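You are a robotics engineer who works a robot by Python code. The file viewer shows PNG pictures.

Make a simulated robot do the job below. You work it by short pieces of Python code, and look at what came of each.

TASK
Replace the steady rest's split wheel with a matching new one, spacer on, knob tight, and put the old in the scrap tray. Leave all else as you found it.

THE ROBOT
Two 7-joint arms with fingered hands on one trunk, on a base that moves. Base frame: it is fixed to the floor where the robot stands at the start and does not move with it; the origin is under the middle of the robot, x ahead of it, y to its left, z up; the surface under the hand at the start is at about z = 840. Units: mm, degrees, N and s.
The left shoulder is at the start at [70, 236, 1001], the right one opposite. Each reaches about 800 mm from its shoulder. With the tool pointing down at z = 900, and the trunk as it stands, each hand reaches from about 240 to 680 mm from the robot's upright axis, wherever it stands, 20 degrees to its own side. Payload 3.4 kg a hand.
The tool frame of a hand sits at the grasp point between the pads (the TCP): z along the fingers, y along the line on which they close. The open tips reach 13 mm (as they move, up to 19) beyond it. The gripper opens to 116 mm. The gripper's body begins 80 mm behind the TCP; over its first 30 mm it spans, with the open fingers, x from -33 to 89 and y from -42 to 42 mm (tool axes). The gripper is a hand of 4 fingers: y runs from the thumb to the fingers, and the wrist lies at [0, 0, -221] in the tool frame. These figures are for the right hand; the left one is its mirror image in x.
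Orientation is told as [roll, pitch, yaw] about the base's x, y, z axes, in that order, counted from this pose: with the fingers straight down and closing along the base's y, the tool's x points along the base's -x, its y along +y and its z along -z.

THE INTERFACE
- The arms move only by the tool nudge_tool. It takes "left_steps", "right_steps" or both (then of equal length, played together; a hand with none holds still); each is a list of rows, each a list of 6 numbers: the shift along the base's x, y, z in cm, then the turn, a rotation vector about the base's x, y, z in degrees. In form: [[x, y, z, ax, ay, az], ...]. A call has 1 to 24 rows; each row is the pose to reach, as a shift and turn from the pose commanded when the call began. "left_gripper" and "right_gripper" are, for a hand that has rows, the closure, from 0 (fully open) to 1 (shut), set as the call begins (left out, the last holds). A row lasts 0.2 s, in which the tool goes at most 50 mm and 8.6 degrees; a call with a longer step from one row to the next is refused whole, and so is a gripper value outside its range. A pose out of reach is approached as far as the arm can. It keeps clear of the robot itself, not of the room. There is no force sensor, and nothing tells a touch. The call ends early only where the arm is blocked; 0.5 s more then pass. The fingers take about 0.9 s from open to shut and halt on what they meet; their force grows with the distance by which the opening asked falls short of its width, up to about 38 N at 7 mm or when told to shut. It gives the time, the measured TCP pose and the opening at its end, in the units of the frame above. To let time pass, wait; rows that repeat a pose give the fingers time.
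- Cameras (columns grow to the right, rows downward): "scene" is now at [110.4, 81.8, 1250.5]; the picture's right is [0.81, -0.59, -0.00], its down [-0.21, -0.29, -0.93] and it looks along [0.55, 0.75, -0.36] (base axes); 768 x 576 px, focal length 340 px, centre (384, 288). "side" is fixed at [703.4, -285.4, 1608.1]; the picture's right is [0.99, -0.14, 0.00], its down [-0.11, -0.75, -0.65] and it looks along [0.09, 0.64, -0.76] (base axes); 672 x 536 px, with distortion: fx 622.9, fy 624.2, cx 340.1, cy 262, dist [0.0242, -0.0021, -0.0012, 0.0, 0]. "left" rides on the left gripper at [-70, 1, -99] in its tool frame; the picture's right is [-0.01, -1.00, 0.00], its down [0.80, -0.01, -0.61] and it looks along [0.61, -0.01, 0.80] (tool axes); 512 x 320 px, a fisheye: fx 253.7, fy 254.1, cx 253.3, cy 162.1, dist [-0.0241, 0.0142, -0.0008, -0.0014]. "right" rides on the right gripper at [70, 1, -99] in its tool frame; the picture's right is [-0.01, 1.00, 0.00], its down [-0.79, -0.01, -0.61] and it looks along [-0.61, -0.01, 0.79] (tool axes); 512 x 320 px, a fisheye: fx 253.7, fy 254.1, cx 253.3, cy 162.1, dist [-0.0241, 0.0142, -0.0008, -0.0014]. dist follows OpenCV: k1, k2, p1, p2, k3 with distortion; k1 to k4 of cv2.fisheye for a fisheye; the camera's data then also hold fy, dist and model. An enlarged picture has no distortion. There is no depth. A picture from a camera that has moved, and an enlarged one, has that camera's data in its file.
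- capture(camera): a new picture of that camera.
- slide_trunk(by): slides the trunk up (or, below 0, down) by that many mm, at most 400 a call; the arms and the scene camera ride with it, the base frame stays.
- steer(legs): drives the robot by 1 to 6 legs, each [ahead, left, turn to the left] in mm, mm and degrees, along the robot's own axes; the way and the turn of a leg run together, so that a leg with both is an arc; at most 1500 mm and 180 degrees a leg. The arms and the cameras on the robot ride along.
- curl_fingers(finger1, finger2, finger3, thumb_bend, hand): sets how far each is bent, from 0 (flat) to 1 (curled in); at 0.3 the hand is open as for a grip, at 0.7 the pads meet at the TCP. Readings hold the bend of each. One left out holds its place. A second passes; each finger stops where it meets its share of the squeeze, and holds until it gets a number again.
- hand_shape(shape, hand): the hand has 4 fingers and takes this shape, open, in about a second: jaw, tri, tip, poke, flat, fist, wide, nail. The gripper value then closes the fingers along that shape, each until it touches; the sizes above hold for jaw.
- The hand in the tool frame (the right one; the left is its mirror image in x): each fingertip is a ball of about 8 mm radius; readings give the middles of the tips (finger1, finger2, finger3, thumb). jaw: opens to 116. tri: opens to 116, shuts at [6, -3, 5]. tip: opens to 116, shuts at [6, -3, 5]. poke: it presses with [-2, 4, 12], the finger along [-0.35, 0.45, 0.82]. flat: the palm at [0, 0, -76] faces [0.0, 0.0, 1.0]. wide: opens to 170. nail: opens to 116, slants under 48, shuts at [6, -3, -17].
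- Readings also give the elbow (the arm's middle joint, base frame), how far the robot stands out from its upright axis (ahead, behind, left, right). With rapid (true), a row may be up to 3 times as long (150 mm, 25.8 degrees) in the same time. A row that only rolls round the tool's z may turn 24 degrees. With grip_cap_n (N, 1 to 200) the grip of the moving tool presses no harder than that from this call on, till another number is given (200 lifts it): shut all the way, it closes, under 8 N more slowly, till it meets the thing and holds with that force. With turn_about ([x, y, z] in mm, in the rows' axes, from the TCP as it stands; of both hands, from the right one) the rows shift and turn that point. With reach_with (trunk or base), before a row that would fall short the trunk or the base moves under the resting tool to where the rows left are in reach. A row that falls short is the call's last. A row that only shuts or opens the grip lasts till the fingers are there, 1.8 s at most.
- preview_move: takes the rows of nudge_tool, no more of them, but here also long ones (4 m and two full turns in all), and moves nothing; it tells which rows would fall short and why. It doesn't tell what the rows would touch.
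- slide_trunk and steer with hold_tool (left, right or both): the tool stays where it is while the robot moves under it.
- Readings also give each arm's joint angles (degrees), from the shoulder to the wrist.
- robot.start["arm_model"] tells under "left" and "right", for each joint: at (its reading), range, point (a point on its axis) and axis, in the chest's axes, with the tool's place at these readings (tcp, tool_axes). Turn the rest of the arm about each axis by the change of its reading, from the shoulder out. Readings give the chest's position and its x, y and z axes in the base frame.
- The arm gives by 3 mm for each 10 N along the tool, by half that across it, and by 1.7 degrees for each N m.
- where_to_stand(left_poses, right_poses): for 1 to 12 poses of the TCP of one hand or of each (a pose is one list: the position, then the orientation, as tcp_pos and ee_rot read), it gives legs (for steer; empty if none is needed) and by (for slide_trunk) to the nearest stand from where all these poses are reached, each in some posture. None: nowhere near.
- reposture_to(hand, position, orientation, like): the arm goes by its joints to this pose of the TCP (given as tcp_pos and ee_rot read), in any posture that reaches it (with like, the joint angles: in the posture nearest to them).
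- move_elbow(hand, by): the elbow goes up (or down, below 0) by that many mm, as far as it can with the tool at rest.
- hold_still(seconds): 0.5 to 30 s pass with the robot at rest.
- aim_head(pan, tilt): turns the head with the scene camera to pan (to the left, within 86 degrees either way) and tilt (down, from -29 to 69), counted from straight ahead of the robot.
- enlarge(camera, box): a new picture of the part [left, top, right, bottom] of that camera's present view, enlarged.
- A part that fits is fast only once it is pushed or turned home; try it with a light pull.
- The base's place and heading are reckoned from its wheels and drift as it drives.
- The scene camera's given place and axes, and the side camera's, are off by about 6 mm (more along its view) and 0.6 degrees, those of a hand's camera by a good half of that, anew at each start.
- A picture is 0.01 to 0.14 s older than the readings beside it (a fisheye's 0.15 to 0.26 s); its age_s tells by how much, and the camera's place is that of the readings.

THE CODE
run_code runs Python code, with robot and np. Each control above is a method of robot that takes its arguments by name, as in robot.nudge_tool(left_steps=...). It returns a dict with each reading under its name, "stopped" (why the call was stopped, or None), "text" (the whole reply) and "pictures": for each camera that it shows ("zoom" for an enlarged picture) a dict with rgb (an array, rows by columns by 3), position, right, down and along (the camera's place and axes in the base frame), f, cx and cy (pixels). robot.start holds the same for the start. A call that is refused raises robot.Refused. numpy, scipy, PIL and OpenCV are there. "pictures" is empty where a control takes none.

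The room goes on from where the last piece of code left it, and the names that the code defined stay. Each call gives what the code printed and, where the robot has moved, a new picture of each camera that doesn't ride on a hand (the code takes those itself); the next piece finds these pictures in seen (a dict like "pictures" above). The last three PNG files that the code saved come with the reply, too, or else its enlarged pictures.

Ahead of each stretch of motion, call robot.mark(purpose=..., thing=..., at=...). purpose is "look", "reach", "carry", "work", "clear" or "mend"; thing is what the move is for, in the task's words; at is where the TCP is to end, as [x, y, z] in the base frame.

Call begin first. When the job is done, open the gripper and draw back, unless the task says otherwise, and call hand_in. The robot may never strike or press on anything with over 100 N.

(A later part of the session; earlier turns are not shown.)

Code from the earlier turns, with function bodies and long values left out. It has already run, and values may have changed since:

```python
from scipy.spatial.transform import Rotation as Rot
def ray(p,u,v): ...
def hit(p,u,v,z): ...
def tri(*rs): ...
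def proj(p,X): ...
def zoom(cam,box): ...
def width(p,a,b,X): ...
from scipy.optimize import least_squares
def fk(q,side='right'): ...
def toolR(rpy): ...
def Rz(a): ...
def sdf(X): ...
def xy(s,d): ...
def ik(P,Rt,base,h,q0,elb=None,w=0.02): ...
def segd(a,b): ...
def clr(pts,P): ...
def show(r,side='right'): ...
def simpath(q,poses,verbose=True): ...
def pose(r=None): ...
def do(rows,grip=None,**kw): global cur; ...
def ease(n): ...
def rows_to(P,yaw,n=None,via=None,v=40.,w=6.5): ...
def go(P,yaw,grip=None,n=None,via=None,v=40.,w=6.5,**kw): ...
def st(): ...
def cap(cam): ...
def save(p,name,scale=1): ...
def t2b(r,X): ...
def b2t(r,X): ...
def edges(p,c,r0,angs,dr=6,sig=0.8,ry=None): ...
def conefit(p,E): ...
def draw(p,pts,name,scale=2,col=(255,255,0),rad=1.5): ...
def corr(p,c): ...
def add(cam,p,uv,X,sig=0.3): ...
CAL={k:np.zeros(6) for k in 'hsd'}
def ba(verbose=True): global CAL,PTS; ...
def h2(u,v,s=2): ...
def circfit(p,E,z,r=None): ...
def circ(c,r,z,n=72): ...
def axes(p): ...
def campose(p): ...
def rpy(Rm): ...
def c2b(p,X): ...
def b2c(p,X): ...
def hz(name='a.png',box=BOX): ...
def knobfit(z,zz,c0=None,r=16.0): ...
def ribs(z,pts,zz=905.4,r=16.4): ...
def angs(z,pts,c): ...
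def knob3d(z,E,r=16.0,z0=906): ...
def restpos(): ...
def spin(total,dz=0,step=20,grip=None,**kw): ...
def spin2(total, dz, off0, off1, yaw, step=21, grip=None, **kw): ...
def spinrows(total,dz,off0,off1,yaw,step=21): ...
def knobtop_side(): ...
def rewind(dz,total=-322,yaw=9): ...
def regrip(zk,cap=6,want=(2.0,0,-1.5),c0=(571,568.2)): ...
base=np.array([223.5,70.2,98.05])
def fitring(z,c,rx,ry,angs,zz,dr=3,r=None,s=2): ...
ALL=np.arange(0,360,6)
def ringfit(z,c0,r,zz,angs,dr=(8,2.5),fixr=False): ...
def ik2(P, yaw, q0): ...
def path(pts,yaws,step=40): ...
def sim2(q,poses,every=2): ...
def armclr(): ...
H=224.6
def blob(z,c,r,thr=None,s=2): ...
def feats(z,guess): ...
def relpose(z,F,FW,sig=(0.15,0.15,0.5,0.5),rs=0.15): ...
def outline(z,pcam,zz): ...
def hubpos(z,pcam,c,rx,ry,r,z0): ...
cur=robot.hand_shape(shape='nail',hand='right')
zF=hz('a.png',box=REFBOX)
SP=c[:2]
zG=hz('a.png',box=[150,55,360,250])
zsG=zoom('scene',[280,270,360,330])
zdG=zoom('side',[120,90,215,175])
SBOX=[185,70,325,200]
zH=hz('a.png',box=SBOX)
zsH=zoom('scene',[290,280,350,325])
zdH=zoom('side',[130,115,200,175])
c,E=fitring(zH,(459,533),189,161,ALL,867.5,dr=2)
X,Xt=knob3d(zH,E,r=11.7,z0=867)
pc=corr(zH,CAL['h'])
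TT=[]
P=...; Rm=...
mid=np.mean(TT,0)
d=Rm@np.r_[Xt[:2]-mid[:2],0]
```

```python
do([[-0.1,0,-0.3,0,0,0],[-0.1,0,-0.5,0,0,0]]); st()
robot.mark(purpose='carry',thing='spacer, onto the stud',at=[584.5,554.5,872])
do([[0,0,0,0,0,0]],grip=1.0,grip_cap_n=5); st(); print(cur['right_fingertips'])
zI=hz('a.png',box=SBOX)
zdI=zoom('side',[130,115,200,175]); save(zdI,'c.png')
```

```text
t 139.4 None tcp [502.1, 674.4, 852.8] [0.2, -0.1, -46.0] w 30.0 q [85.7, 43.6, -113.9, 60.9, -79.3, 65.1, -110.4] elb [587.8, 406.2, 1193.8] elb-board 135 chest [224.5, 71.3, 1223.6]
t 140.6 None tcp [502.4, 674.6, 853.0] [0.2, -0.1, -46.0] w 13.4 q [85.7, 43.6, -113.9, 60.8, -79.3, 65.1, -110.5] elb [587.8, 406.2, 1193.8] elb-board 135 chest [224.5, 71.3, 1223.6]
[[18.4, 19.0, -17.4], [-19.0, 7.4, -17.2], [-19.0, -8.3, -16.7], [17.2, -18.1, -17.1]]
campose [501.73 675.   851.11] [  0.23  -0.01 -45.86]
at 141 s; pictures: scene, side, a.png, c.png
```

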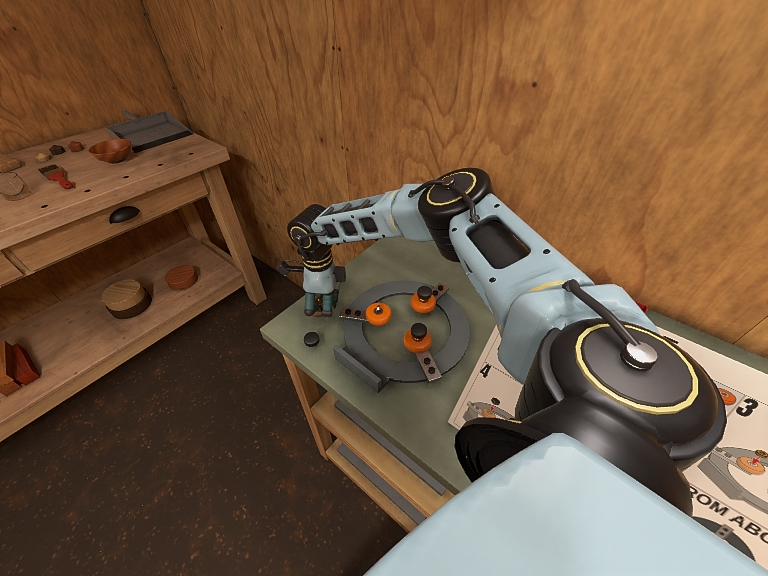

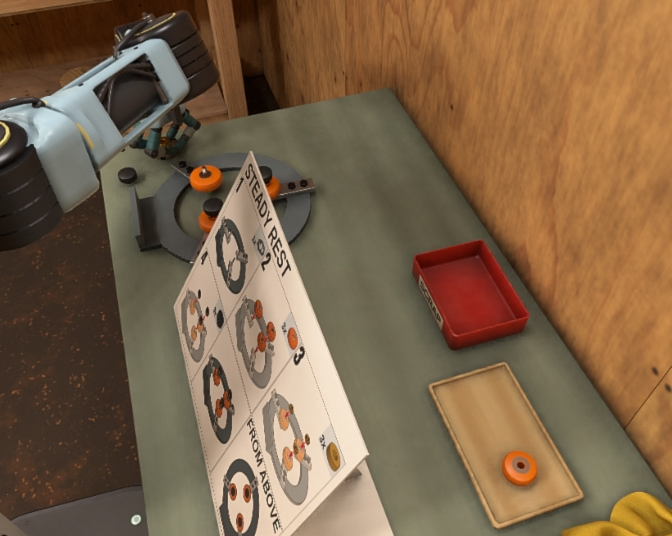

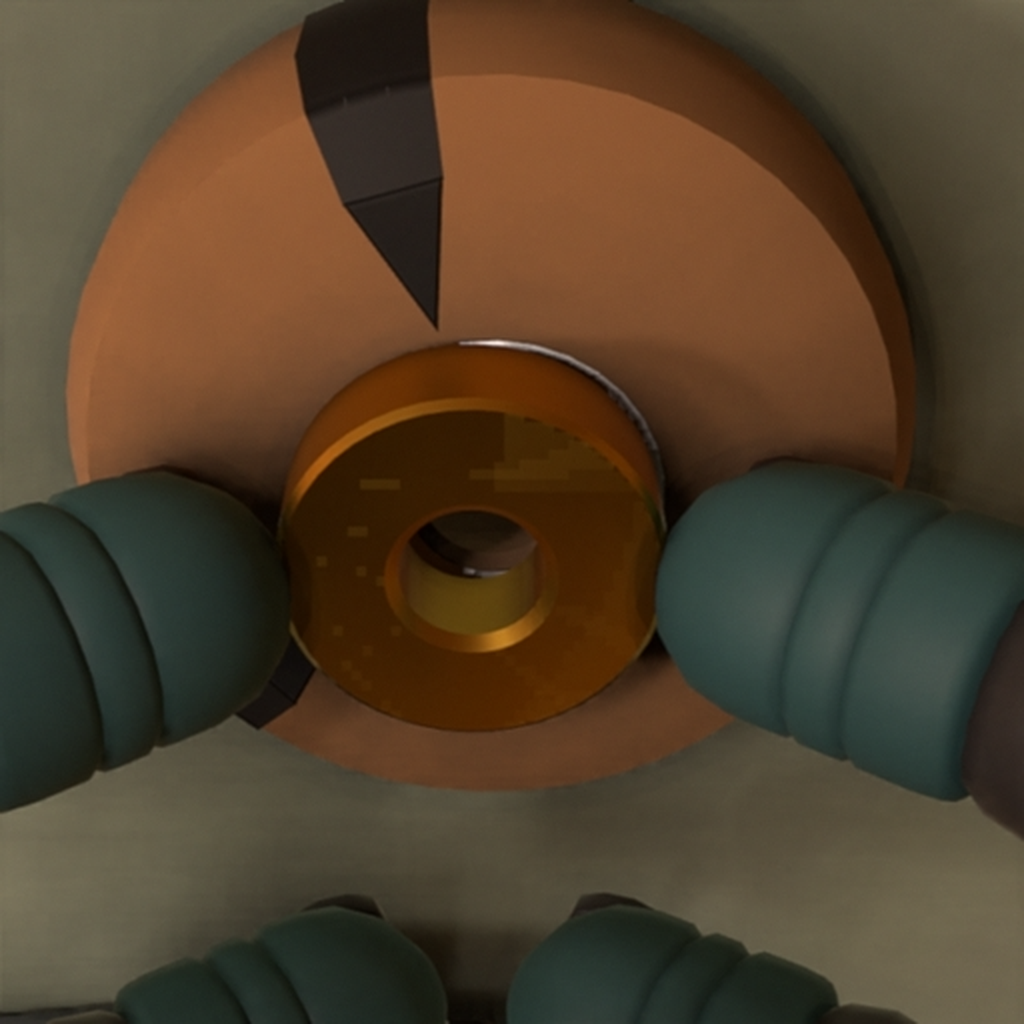

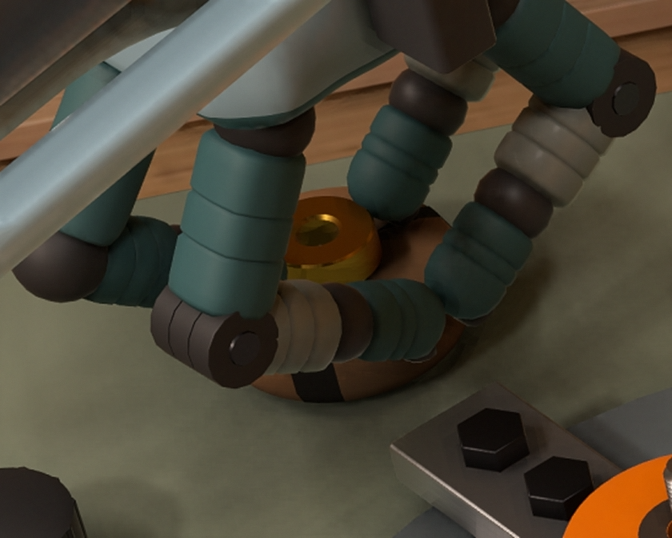

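```python
do([[0,0,z/10,0,0,0] for z in (4,11,19,27)]); st(); print(cur['right_fingertips'])
zJ=hz('a.png',box=SBOX)
zdJ=zoom('side',[130,100,200,160]); save(zdJ,'c.png')
```

```text
t 142.1 None tcp [500.9, 673.0, 878.7] [-0.3, -0.2, -46.0] w 10.6 q [89.6, 45.3, -115.1, 63.9, -78.3, 67.4, -109.7] elb [593.6, 404.8, 1214.0] elb-board 145 chest [223.1, 70.3, 1227.3]
[[19.5, 15.6, -17.8], [-19.4, 5.9, -19.0], [-19.4, -5.7, -19.2], [17.8, -15.2, -18.6]]
campose [501.94 674.61 878.28] [ -0.3   -0.14 -45.96]
at 142 s; pictures: scene, side, a.png, c.png
```

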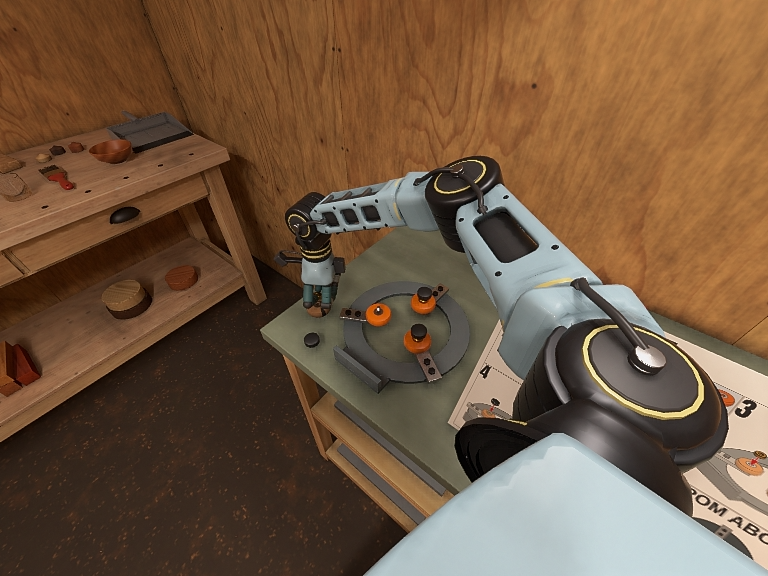

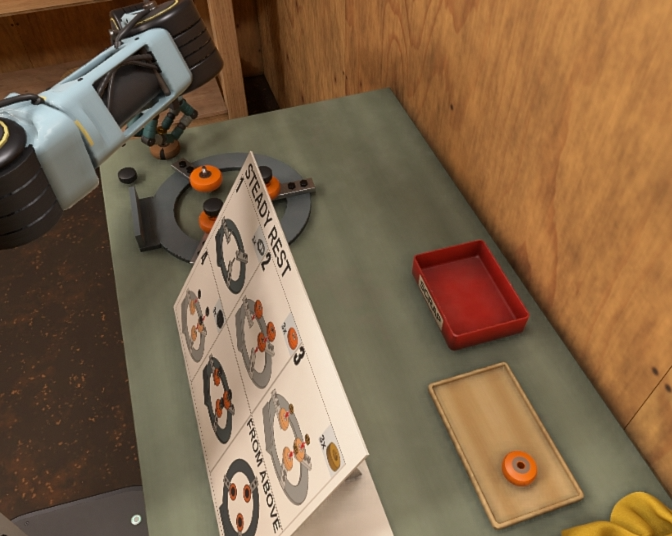

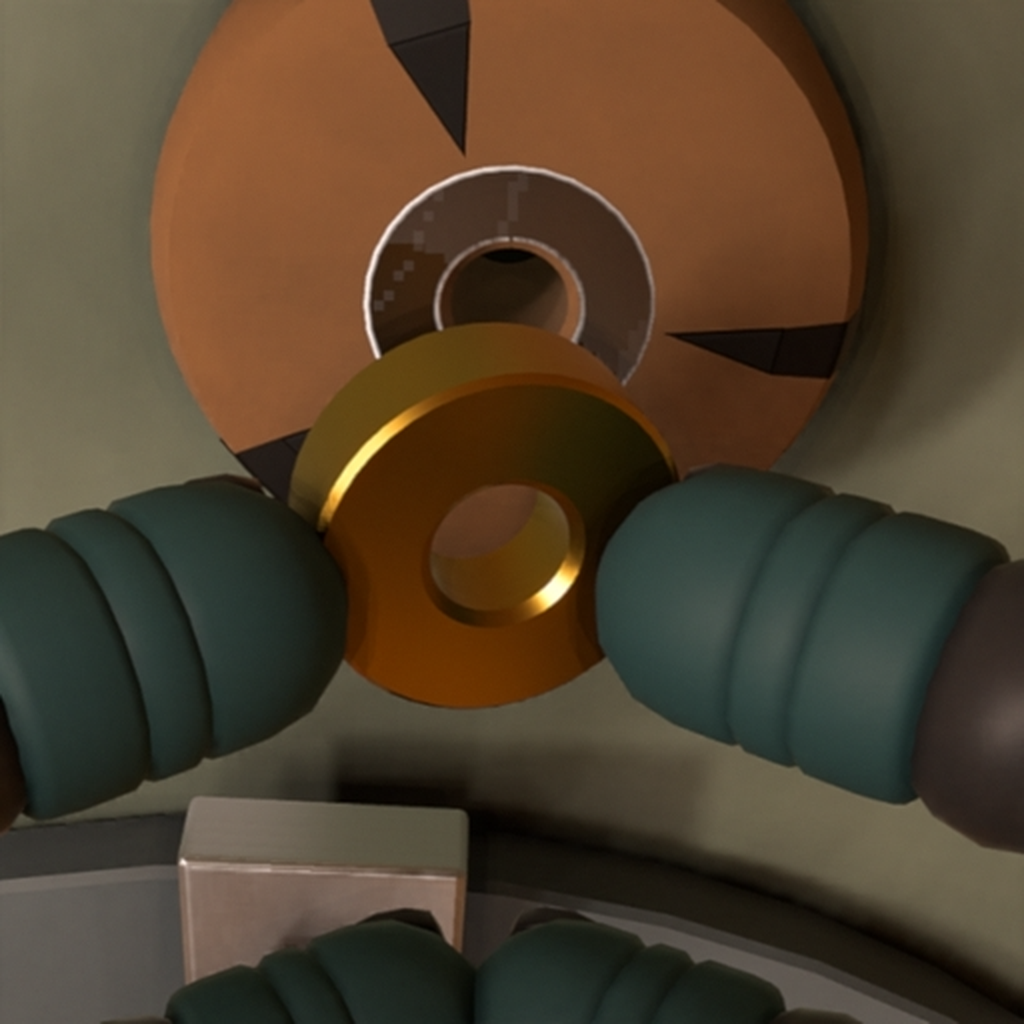

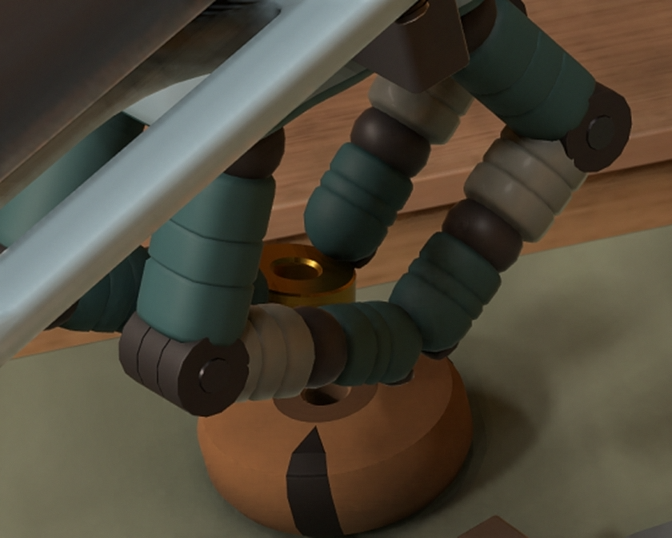

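```python
def toolcam(z):
    pc=corr(z,CAL['h']); P,Rm=campose(z); q=dict(pc); q['position']=Rm.T@(pc['position']-P)
    for k in ('right','down','along'): q[k]=Rm.T@pc[k]
    return q
def ring3(x,r,h,n=180):
    Rr=Rot.from_rotvec(np.radians([x[3],x[4],0])).as_matrix(); a=np.linspace(0,2*np.pi,n,endpoint=False)
    return np.c_[r*np.cos(a),r*np.sin(a),np.full(n,h)]@Rr.T+x[:3]
def fitspacer(z,sets,x0):
    q=toolcam(z)
    def f(x):
        res=[]
        for (r,h),pts in sets:
            uv=proj(q,ring3(x,r,h,1440))
            res+=[np.linalg.norm(uv-np.array(h2(*p)),axis=1).min() for p in pts]
        return np.array(res)
    s=least_squares(f,x0,diff_step=None,x_scale=[1,1,1,5,5],jac='3-point',loss='soft_l1'); return s.x,s.fun
top=[(320,520),(340,480),(380,430),(440,392),(510,373),(580,383),(640,422),(676,475),(360,672),(410,698),(470,708),(540,697),(595,664)]
bot=[(291,490),(305,430),(350,378),(420,336),(490,323),(560,336),(620,378)]
bore=[(421,565),(440,507),(480,484),(520,479),(565,497),(585,545),(565,595),(520,622),(470,626),(435,602)]
x,r_=fitspacer(zJ,[((11.7,0.3),top),((11.7,6.6),bot),((5.2,0),bore)],np.array([19,1,-15,10,0.])); print(x,np.abs(r_).mean())
q=toolcam(zJ); draw(zJ,[proj(q,ring3(x,11.7,0.3)),proj(q,ring3(x,11.7,6.6)),proj(q,ring3(x,5.2,0,60)),proj(q,ring3(x,4.5,6.4,60))],'a.png')
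zJ2=hz('b.png',box=SBOX)
zsJ=zoom('scene',[295,275,345,315]); save(zsJ,'c.png')
```

```text
[ 20.99   2.2  -16.47  15.45   1.36] 1.1594521211947528
campose [501.94 674.61 878.28] [ -0.3   -0.14 -45.96]
at 142 s; pictures: a.png, b.png, c.png
```

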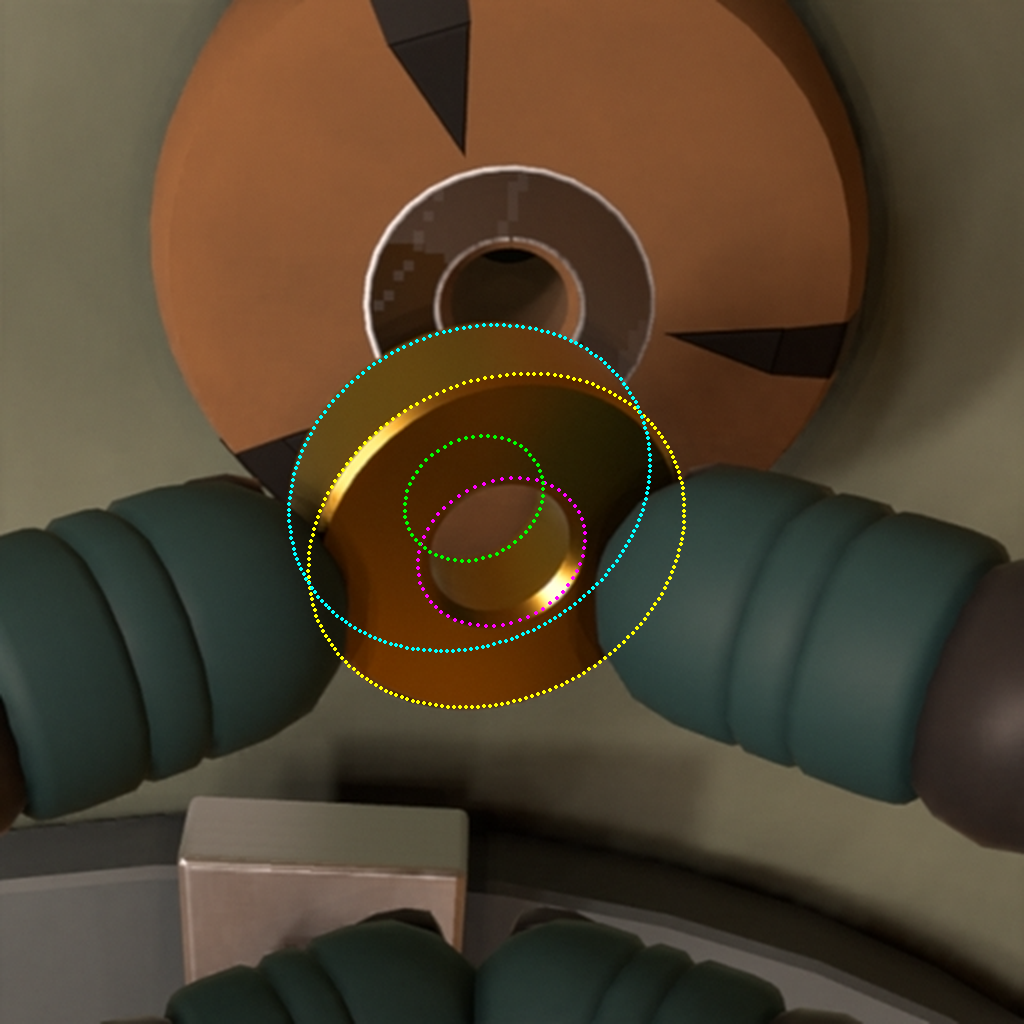

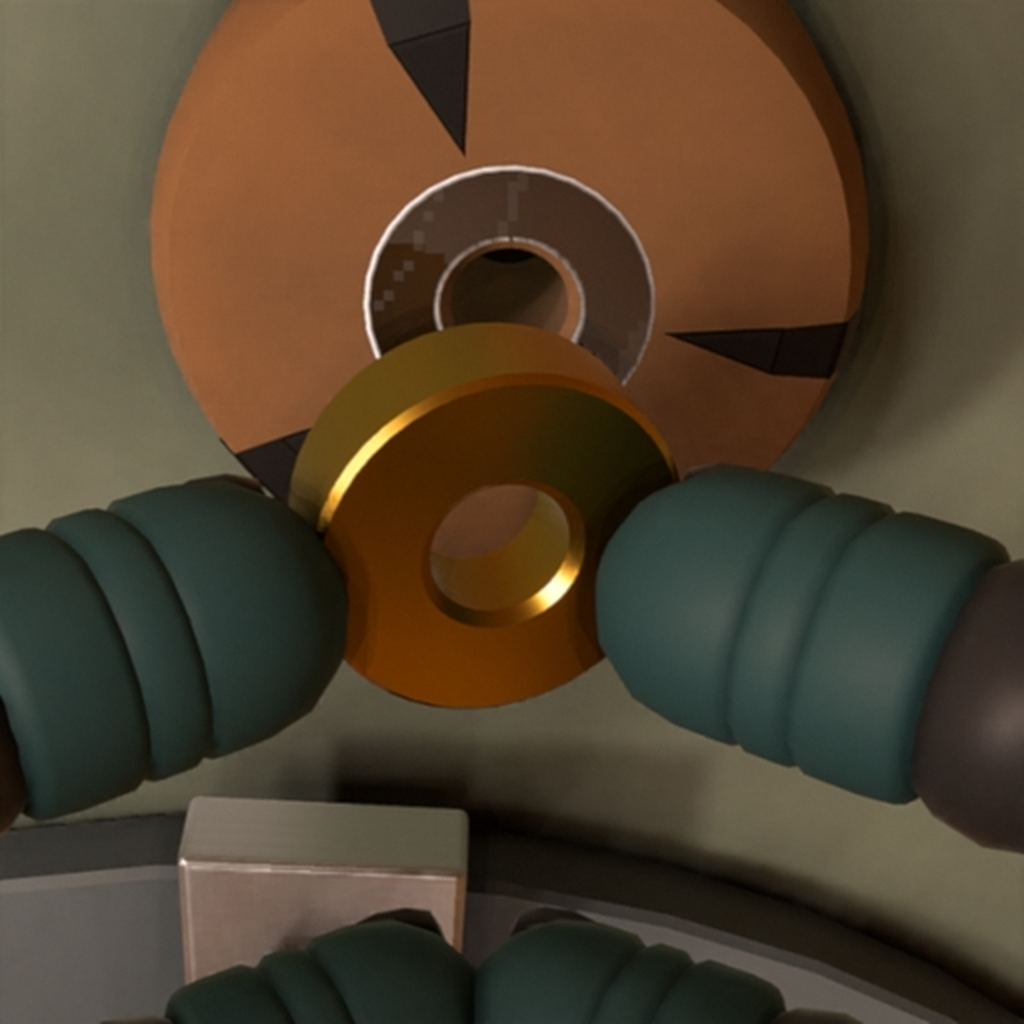

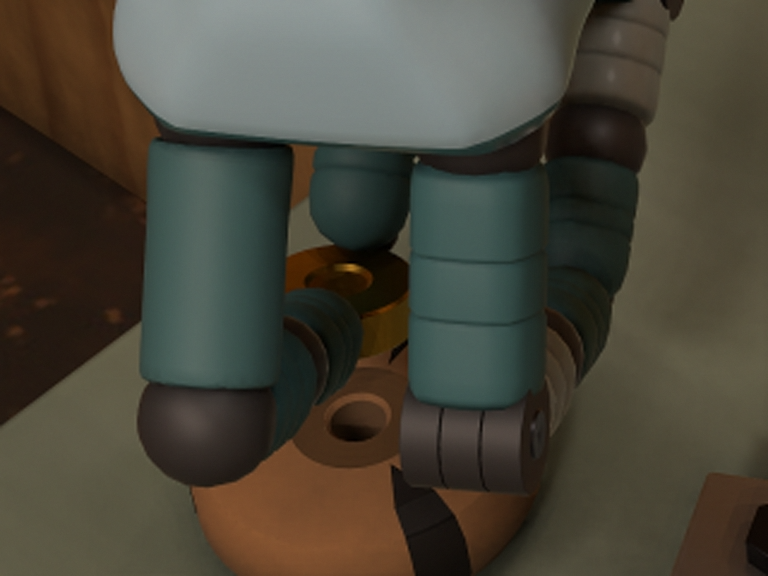

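```python
xs=x.copy()
def spacer_frame(x): 
    Rr=Rot.from_rotvec(np.radians([x[3],x[4],0])).as_matrix(); return Rr, x[:3]+Rr@[0,0,7.0]
Rs,Bt=spacer_frame(xs)
Rt=toolR([0,0,-46])@Rs.T
STUD=np.array([571.2,568.3,897.5])
Pt=STUD+[0,0,26]-Rt@Bt; print(Pt,rpy(Rt))
qn=np.array(cur['right_joint angles']); q=qn
P0,R0_=campose(zJ); rv=Rot.from_matrix(Rt@R0_.T).as_rotvec()
for t in np.linspace(0.2,1,5):
    q,e,pts=ik(P0+(Pt-P0)*t,Rot.from_rotvec(rv*t).as_matrix()@R0_,base,H,q,w=0.05)
print(np.round(q),e,pts[3],clr(pts,Pt))
q,e,pts=ik(Pt-[0,0,38],Rt,base,H,q,w=0.05); print(np.round(q),e,pts[3],clr(pts,Pt))
```

```text
[587.64 554.45 914.53] [ 15.45  -1.35 -46.18]
[ 103.   81. -122.  112. -112.   73.  -89.] 0.018029674025719578 [ 702.88  277.84 1225.99] [118, 89, 213]
[  99.   78. -125.  109. -114.   66.  -87.] 0.008342000312996865 [ 697.15  290.47 1221.56] [114, 78, 210]
at 142 s; pictures: none, as the robot has not moved
```

```python
for yw in (-46,-80,-110,-136):
    Rt=toolR([0,0,yw])@Rs.T; Pt=STUD+[0,0,26]-Rt@Bt; q=qn
    rv=Rot.from_matrix(Rt@R0_.T).as_rotvec()
    for t in np.linspace(0.2,1,5):
        q,e,pts=ik(P0+(Pt-P0)*t,Rot.from_rotvec(rv*t).as_matrix()@R0_,base,H,q,w=0.05)
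    q,e,pts=ik(Pt-[0,0,38],Rt,base,H,q,w=0.05); print(yw,np.round(q),round(e,2),pts[3],clr(pts,Pt))
```

```text
-46 [  99.   78. -125.  109. -114.   66.  -87.] 0.01 [ 697.15  290.47 1221.56] [114, 78, 210]
-80 [  99.   70. -125.  104. -106.   73.  -53.] 0.01 [ 678.72  322.87 1227.37] [119, 98, 226]
-110 [  99.   63. -125.   96.  -96.   76.  -28.] 0.01 [ 661.07  346.56 1230.44] [123, 114, 230]
-136 [  98.   60. -125.   89.  -86.   77.   -9.] 0.01 [ 648.96  360.2  1230.71] [126, 122, 235]
at 142 s; pictures: none, as the robot has not moved
```

```python
YW=-100
Rt=toolR([0,0,YW])@Rs.T; Pt=STUD+[0,0,26]-Rt@Bt
rv=Rot.from_matrix(Rt@R0_.T).as_rotvec(degrees=True); rows=[]
n=14
for t in (1-np.cos(np.pi*np.arange(1,n+1)/n))/2*0.6+0.4*np.arange(1,n+1)/n:
    d=(Pt-P0)*[t,t,0]; d[2]=(Pt-P0)[2]*np.sin(min(1,t*1.8)*np.pi/2)
    rows.append(np.r_[d/10,rv*t])
do(rows); st(); print(armclr(),cur['right_fingertips'])
zK=hz('a.png',box=[185,45,325,190])
zdK=zoom('side',[170,130,240,190]); save(zdK,'b.png')
zsK=zoom('scene',[350,280,406,325]); save(zsK,'c.png')
```

```text
t 145.4 None tcp [569.5, 547.0, 914.9] [16.0, -1.3, -100.2] w 9.0 q [102.8, 68.4, -122.9, 102.3, -98.8, 81.8, -37.1] elb [674.0, 328.1, 1239.4] elb-board 132 chest [222.6, 70.3, 1227.0]
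[130, 117, 229] [[19.1, 14.8, -19.1], [-19.4, 6.5, -19.0], [-19.2, -6.2, -18.5], [17.8, -15.7, -17.8]]
campose [570.07 545.57 915.1 ] [  15.96   -1.23 -100.16]
at 145 s; pictures: scene, side, a.png, b.png, c.png
```

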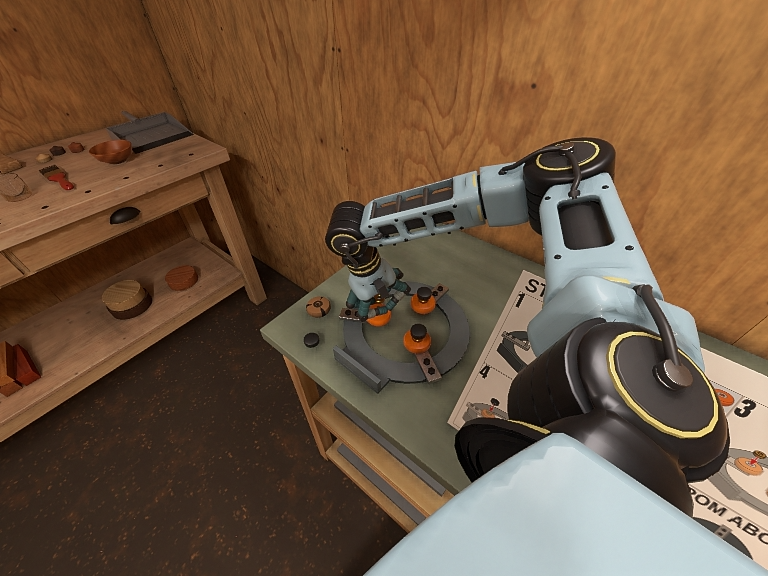

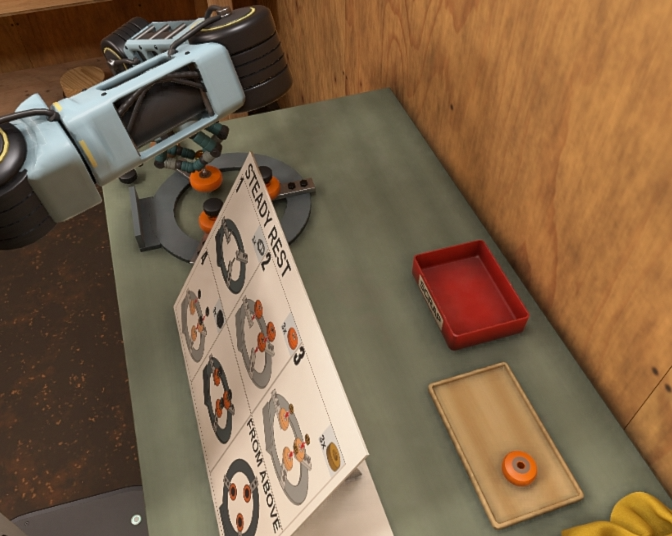

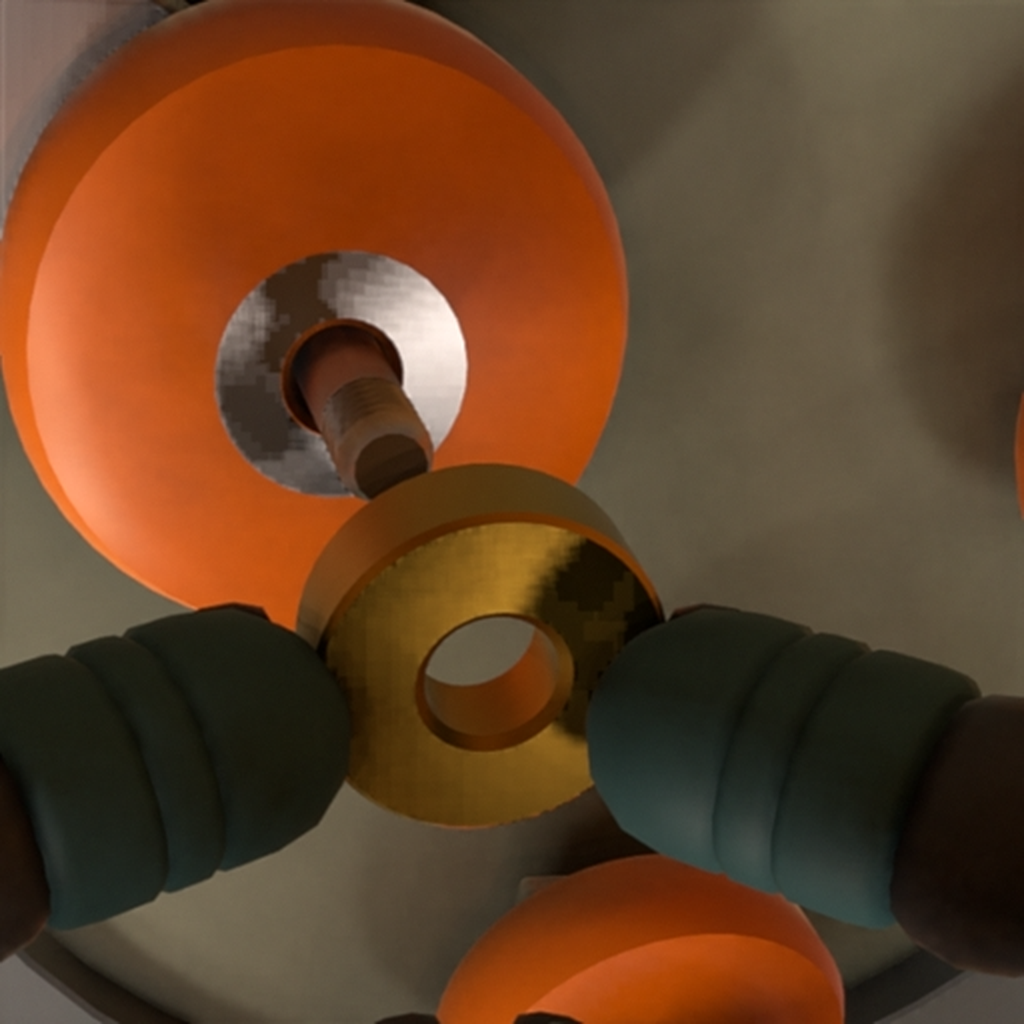

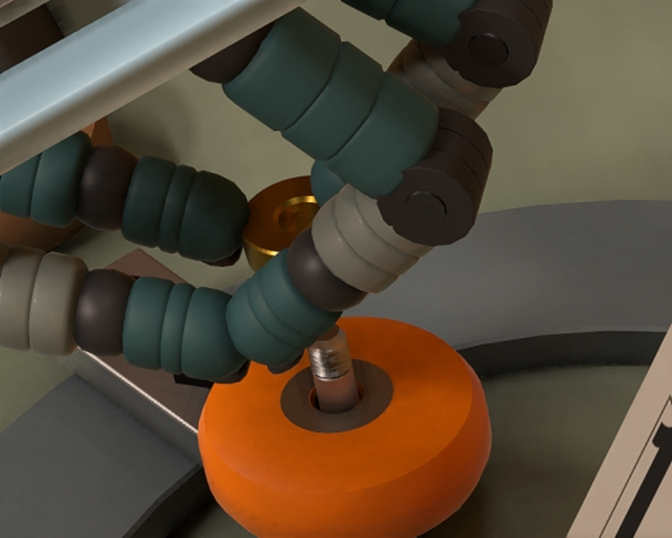

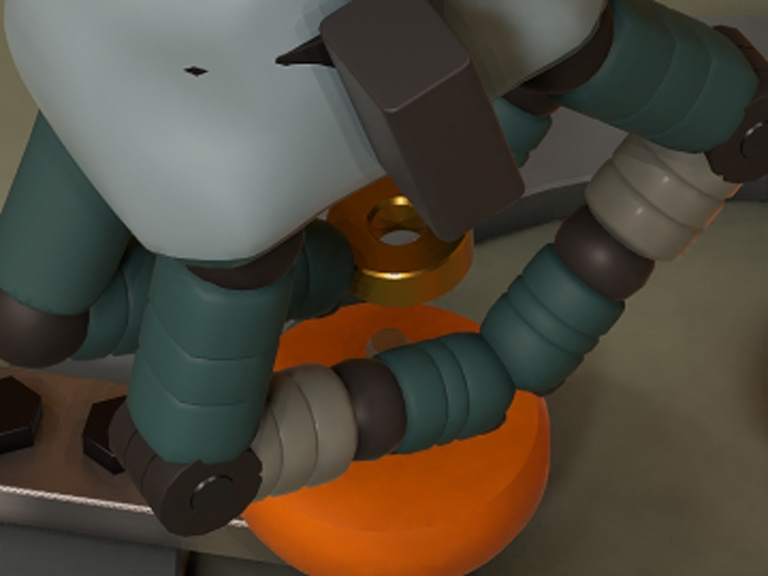

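```python
top=[(325,650),(345,605),(385,560),(440,526),(505,513),(570,523),(625,556),(660,610),(360,792),(410,818),(465,828),(530,817),(585,792)]
bot=[(297,625),(312,565),(350,515),(410,478),(480,463),(550,475),(600,508)]
bore=[(416,690),(432,645),(470,619),(510,613),(552,628),(574,675),(556,720),(515,746),(470,749),(432,729)]
xk,r_=fitspacer(zK,[((11.7,0.3),top),((11.7,6.6),bot),((5.2,0),bore)],xs); print(xk,np.abs(r_).mean())
P,Rm=campose(zK); Rs2,Bt2=spacer_frame(xk); print('top',P+Rm@xk[:3],'bottom',P+Rm@Bt2,'axis',Rm@Rs2[:,2])
pc=corr(zK,CAL['h'])
c,Eh=fitring(zK,(342,372),125,122,np.r_[np.arange(95,360,6),np.arange(0,30,6)],880.3,dr=2); print('hub',c,knob3d(zK,Eh,r=11.0,z0=880))
print('stud tip',hit(pc,*h2(391,466),897.5))
sK=corr(zsK,CAL['s']); dK=corr(zdK,CAL['d'])
T=tri(ray(pc,*h2(391,466)),ray(sK,390,343),ray(dK,326,332)); print('stud tri',T)
uvb=proj(toolcam(zK),xk[:3])[0]
B=tri(ray(pc,*uvb),ray(sK,399,221),ray(dK,300,214)); print('bore tri',B)
print('per camera, at common heights')
for nm,cam,a,b in (('h',pc,h2(391,466),uvb),('s',sK,(390,343),(399,221)),('d',dK,(326,332),(300,214))):
    print(nm,hit(cam,*b,B[0][2])-hit(cam,*a,T[0][2]))
q=toolcam(zK); draw(zK,[proj(q,ring3(xk,11.7,0.3)),proj(q,ring3(xk,11.7,6.6)),proj(q,ring3(xk,5.2,0,60)),Eh],'a.png')
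```

```text
[ 20.93   1.7  -16.11  13.2    1.71] 1.1177672582117575
top [571.08 567.   930.61] bottom [571.42 567.   923.61] axis [ 0.05 -0.   -1.  ]
hub [571.79 566.64  11.03] (array([571.75, 566.82, 880.7 ]), array([ 21.94, -11.34,  32.05]))
stud tip [571.92 566.3  897.5 ]
stud tri (array([571.13, 566.68, 897.08]), [0.963093908162576, 1.185899338690218, 0.2749522462221495])
bore tri (array([571.46, 565.07, 927.59]), [0.20534039693633122, 0.3478530792425641, 0.23943070522696397])
per camera, at common heights
h [-0.42 -1.25 30.51]
s [ 1.28 -1.6  30.51]
d [ 0.28 -1.81 30.51]
at 145 s; pictures: a.png
```

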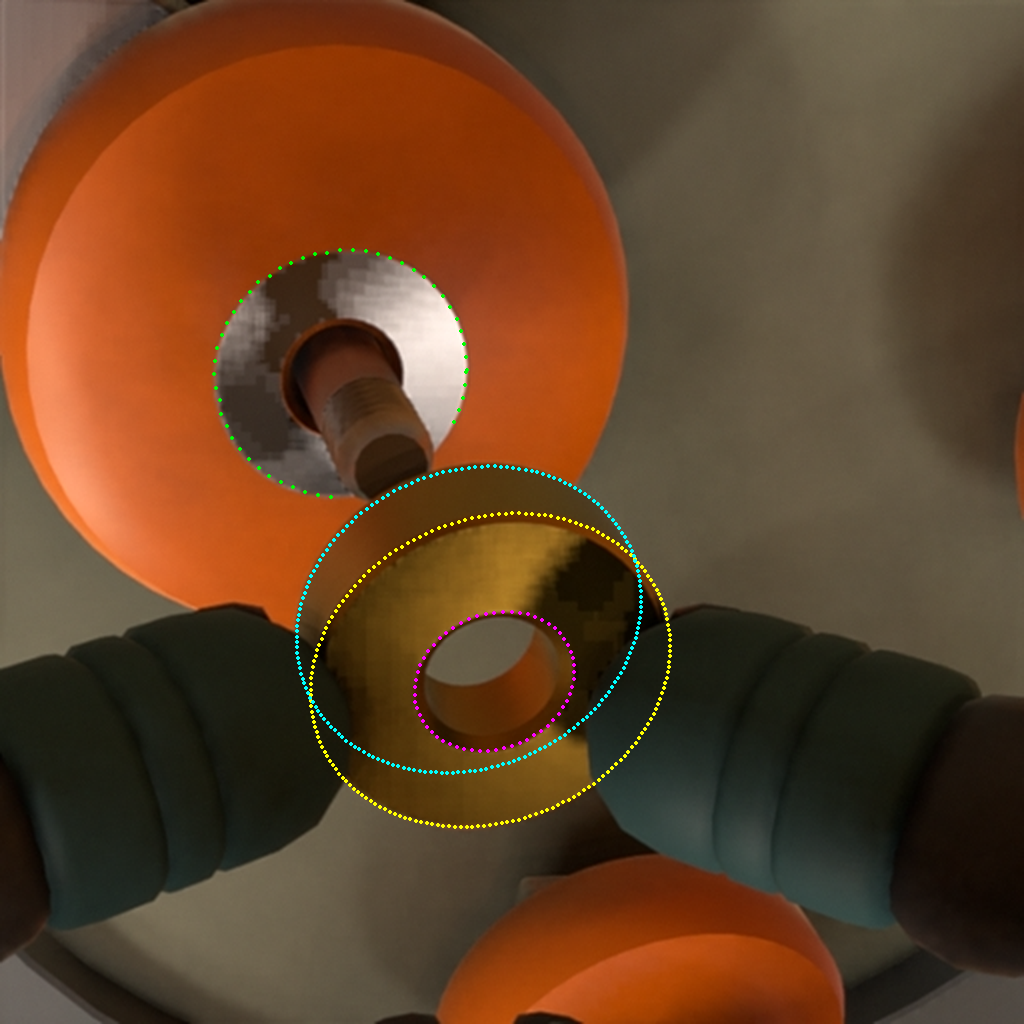

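```python
off=B[0]-[0,0,3.5]-P; print(off)
def rows_about(off,d,rv,ts):
    out=[]
    for t in ts:
        Rr=Rot.from_rotvec(np.radians(np.array(rv,float)*t)).as_matrix()
        out.append(np.r_[(np.array(d)*t+off-Rr@off)/10,np.array(rv)*t])
    return out
do(rows_about(off,[-0.3,1.3,-20.0],[0,2.0,0],ease(5))); st()
zL=hz('a.png',box=[185,45,325,190])
zdL=zoom('side',[170,130,240,190]); save(zdL,'b.png')
zsL=zoom('scene',[350,280,406,325]); save(zsL,'c.png')
```

```text
[ 1.39 19.49  8.99]
t 146.7 None tcp [568.8, 549.9, 894.3] [13.7, -1.6, -100.1] w 9.0 q [100.0, 67.7, -122.9, 100.0, -98.2, 77.8, -38.2] elb [673.5, 332.4, 1234.9] elb-board 127 chest [222.4, 70.5, 1227.0]
campose [569.78 548.87 892.98] [  13.95   -1.59 -100.13]
at 147 s; pictures: scene, side, a.png, b.png, c.png
```

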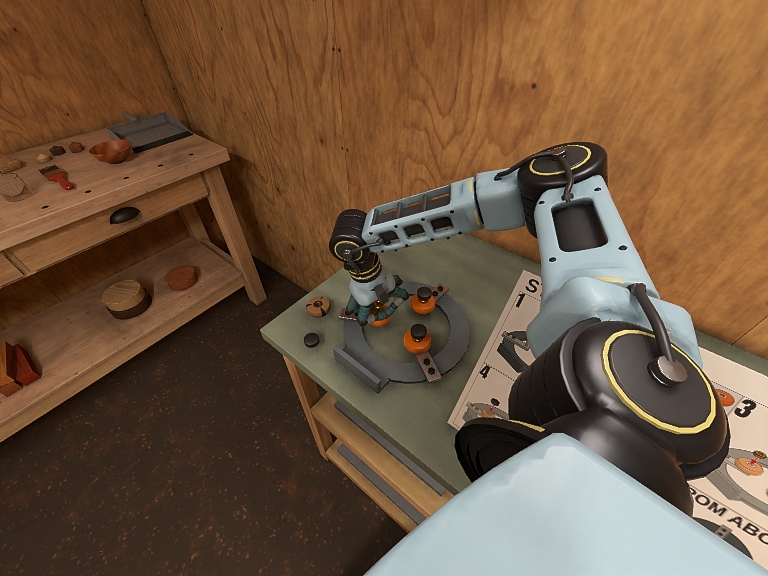

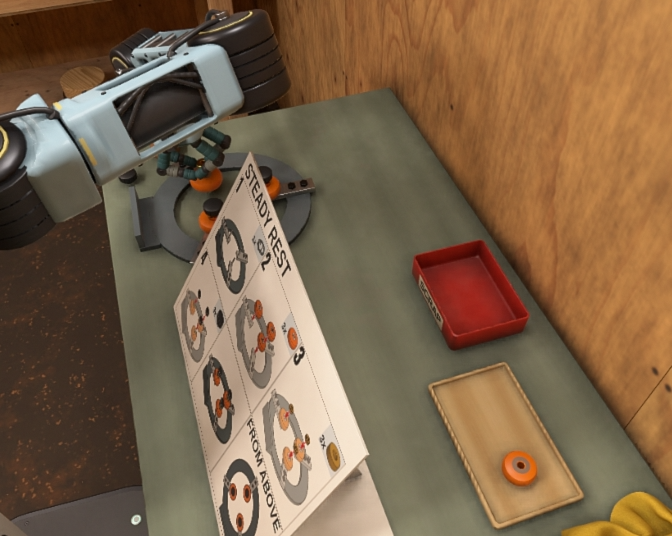

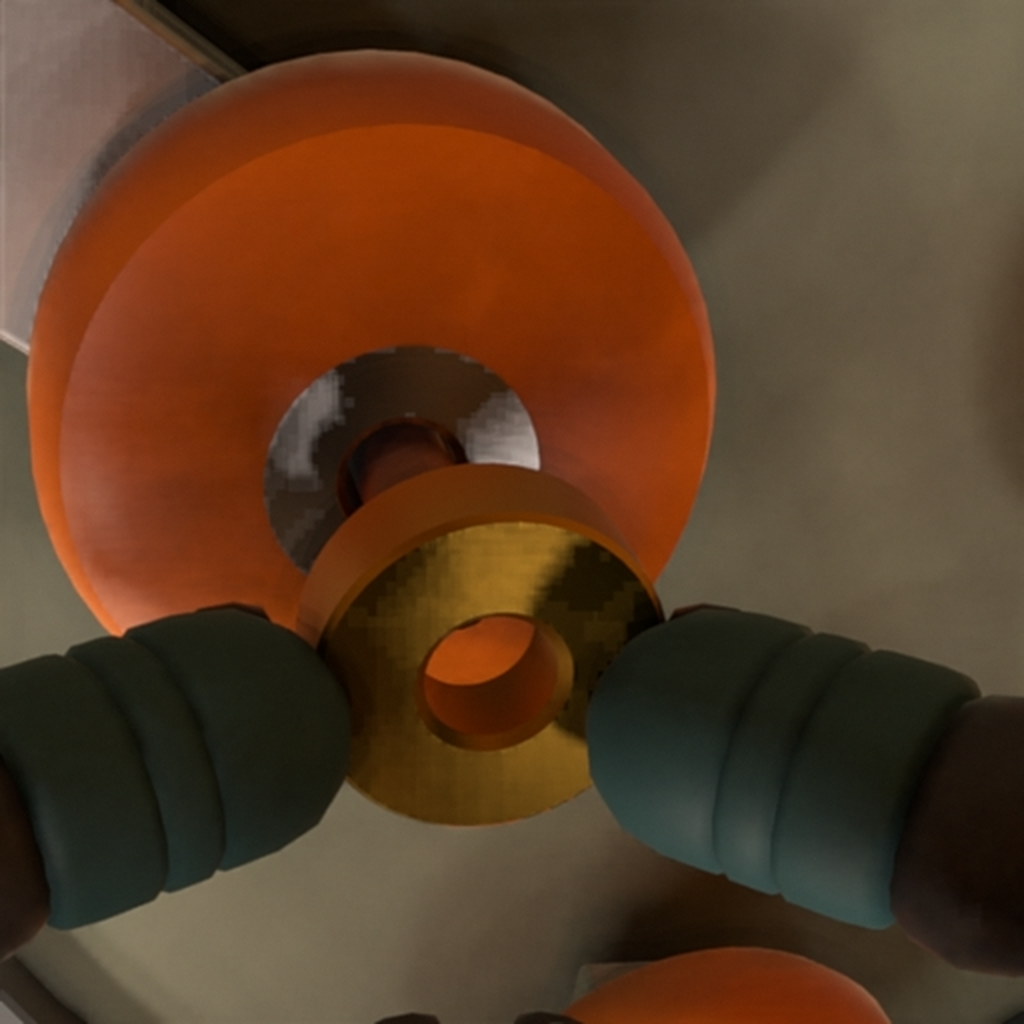

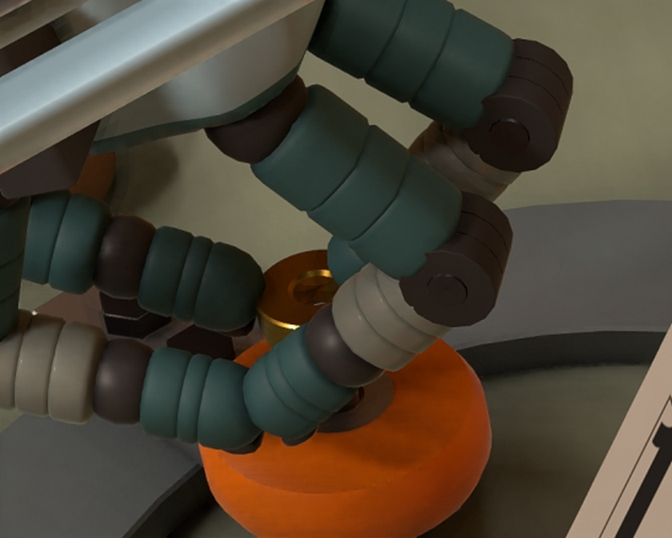

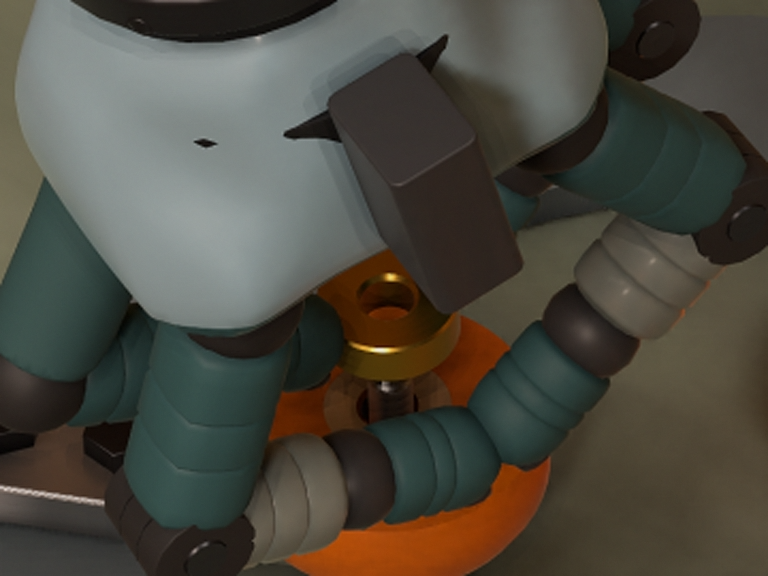

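```python
pcL=corr(zL,CAL['h']); sL=corr(zsL,CAL['s']); dL=corr(zdL,CAL['d'])
cL,Eh=fitring(zL,(402,478),138,132,np.r_[np.arange(145,350,5)],880.3,dr=3,r=11.03); print('hub',cL)
tipL=np.r_[cL[:2]+(hit(pc,*h2(391,466),897.5)[:2]-c[:2]),897.5]; uvt=proj(pcL,tipL)[0]; print(uvt*2)
T=tri(ray(pcL,*uvt),ray(sL,390,343),ray(dL,326,332)); print('stud tri',T)
B=tri(ray(pcL,*uvb),ray(sL,387.5,296),ray(dL,316,288)); print('bore tri',B, B[0]-T[0])
for nm,cam,a,b in (('h',pcL,uvt,uvb),('s',sL,(390,343),(387.5,296)),('d',dL,(326,332),(316,288))):
    print(nm,hit(cam,*b,B[0][2])-hit(cam,*a,T[0][2]))
```

```text
hub [571.26 570.21  11.03]
[457.7  601.82]
stud tri (array([571.21, 568.52, 895.26]), [0.4158461427076023, 0.40017077947944396, 0.2332977819399222])
bore tri (array([571.23, 568.88, 906.34]), [0.3740512008941301, 0.19965802792289308, 0.2043705670782391]) [ 0.01  0.36 11.07]
h [-0.03  0.35 11.07]
s [ 0.26  0.69 11.07]
d [-0.04 -0.08 11.07]
at 147 s; pictures: none, as the robot has not moved
```

```python
do([[0,-0.03,z/10,0,0,0] for z in (-2,-4,-6,-8,-9.5)]); st()
zM=hz('a.png',box=[185,45,325,190])
zsM=zoom('scene',[350,280,406,325]); save(zsM,'c.png')
```

```text
t 148.0 None tcp [568.2, 547.6, 884.4] [13.7, -1.5, -100.1] w 8.9 q [98.7, 67.2, -123.1, 99.6, -98.7, 76.4, -37.7] elb [669.5, 332.5, 1228.7] elb-board 121 chest [222.4, 70.5, 1227.0]
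campose [569.03 548.06 884.19] [  13.89   -1.54 -100.18]
at 148 s; pictures: scene, side, a.png, c.png
```

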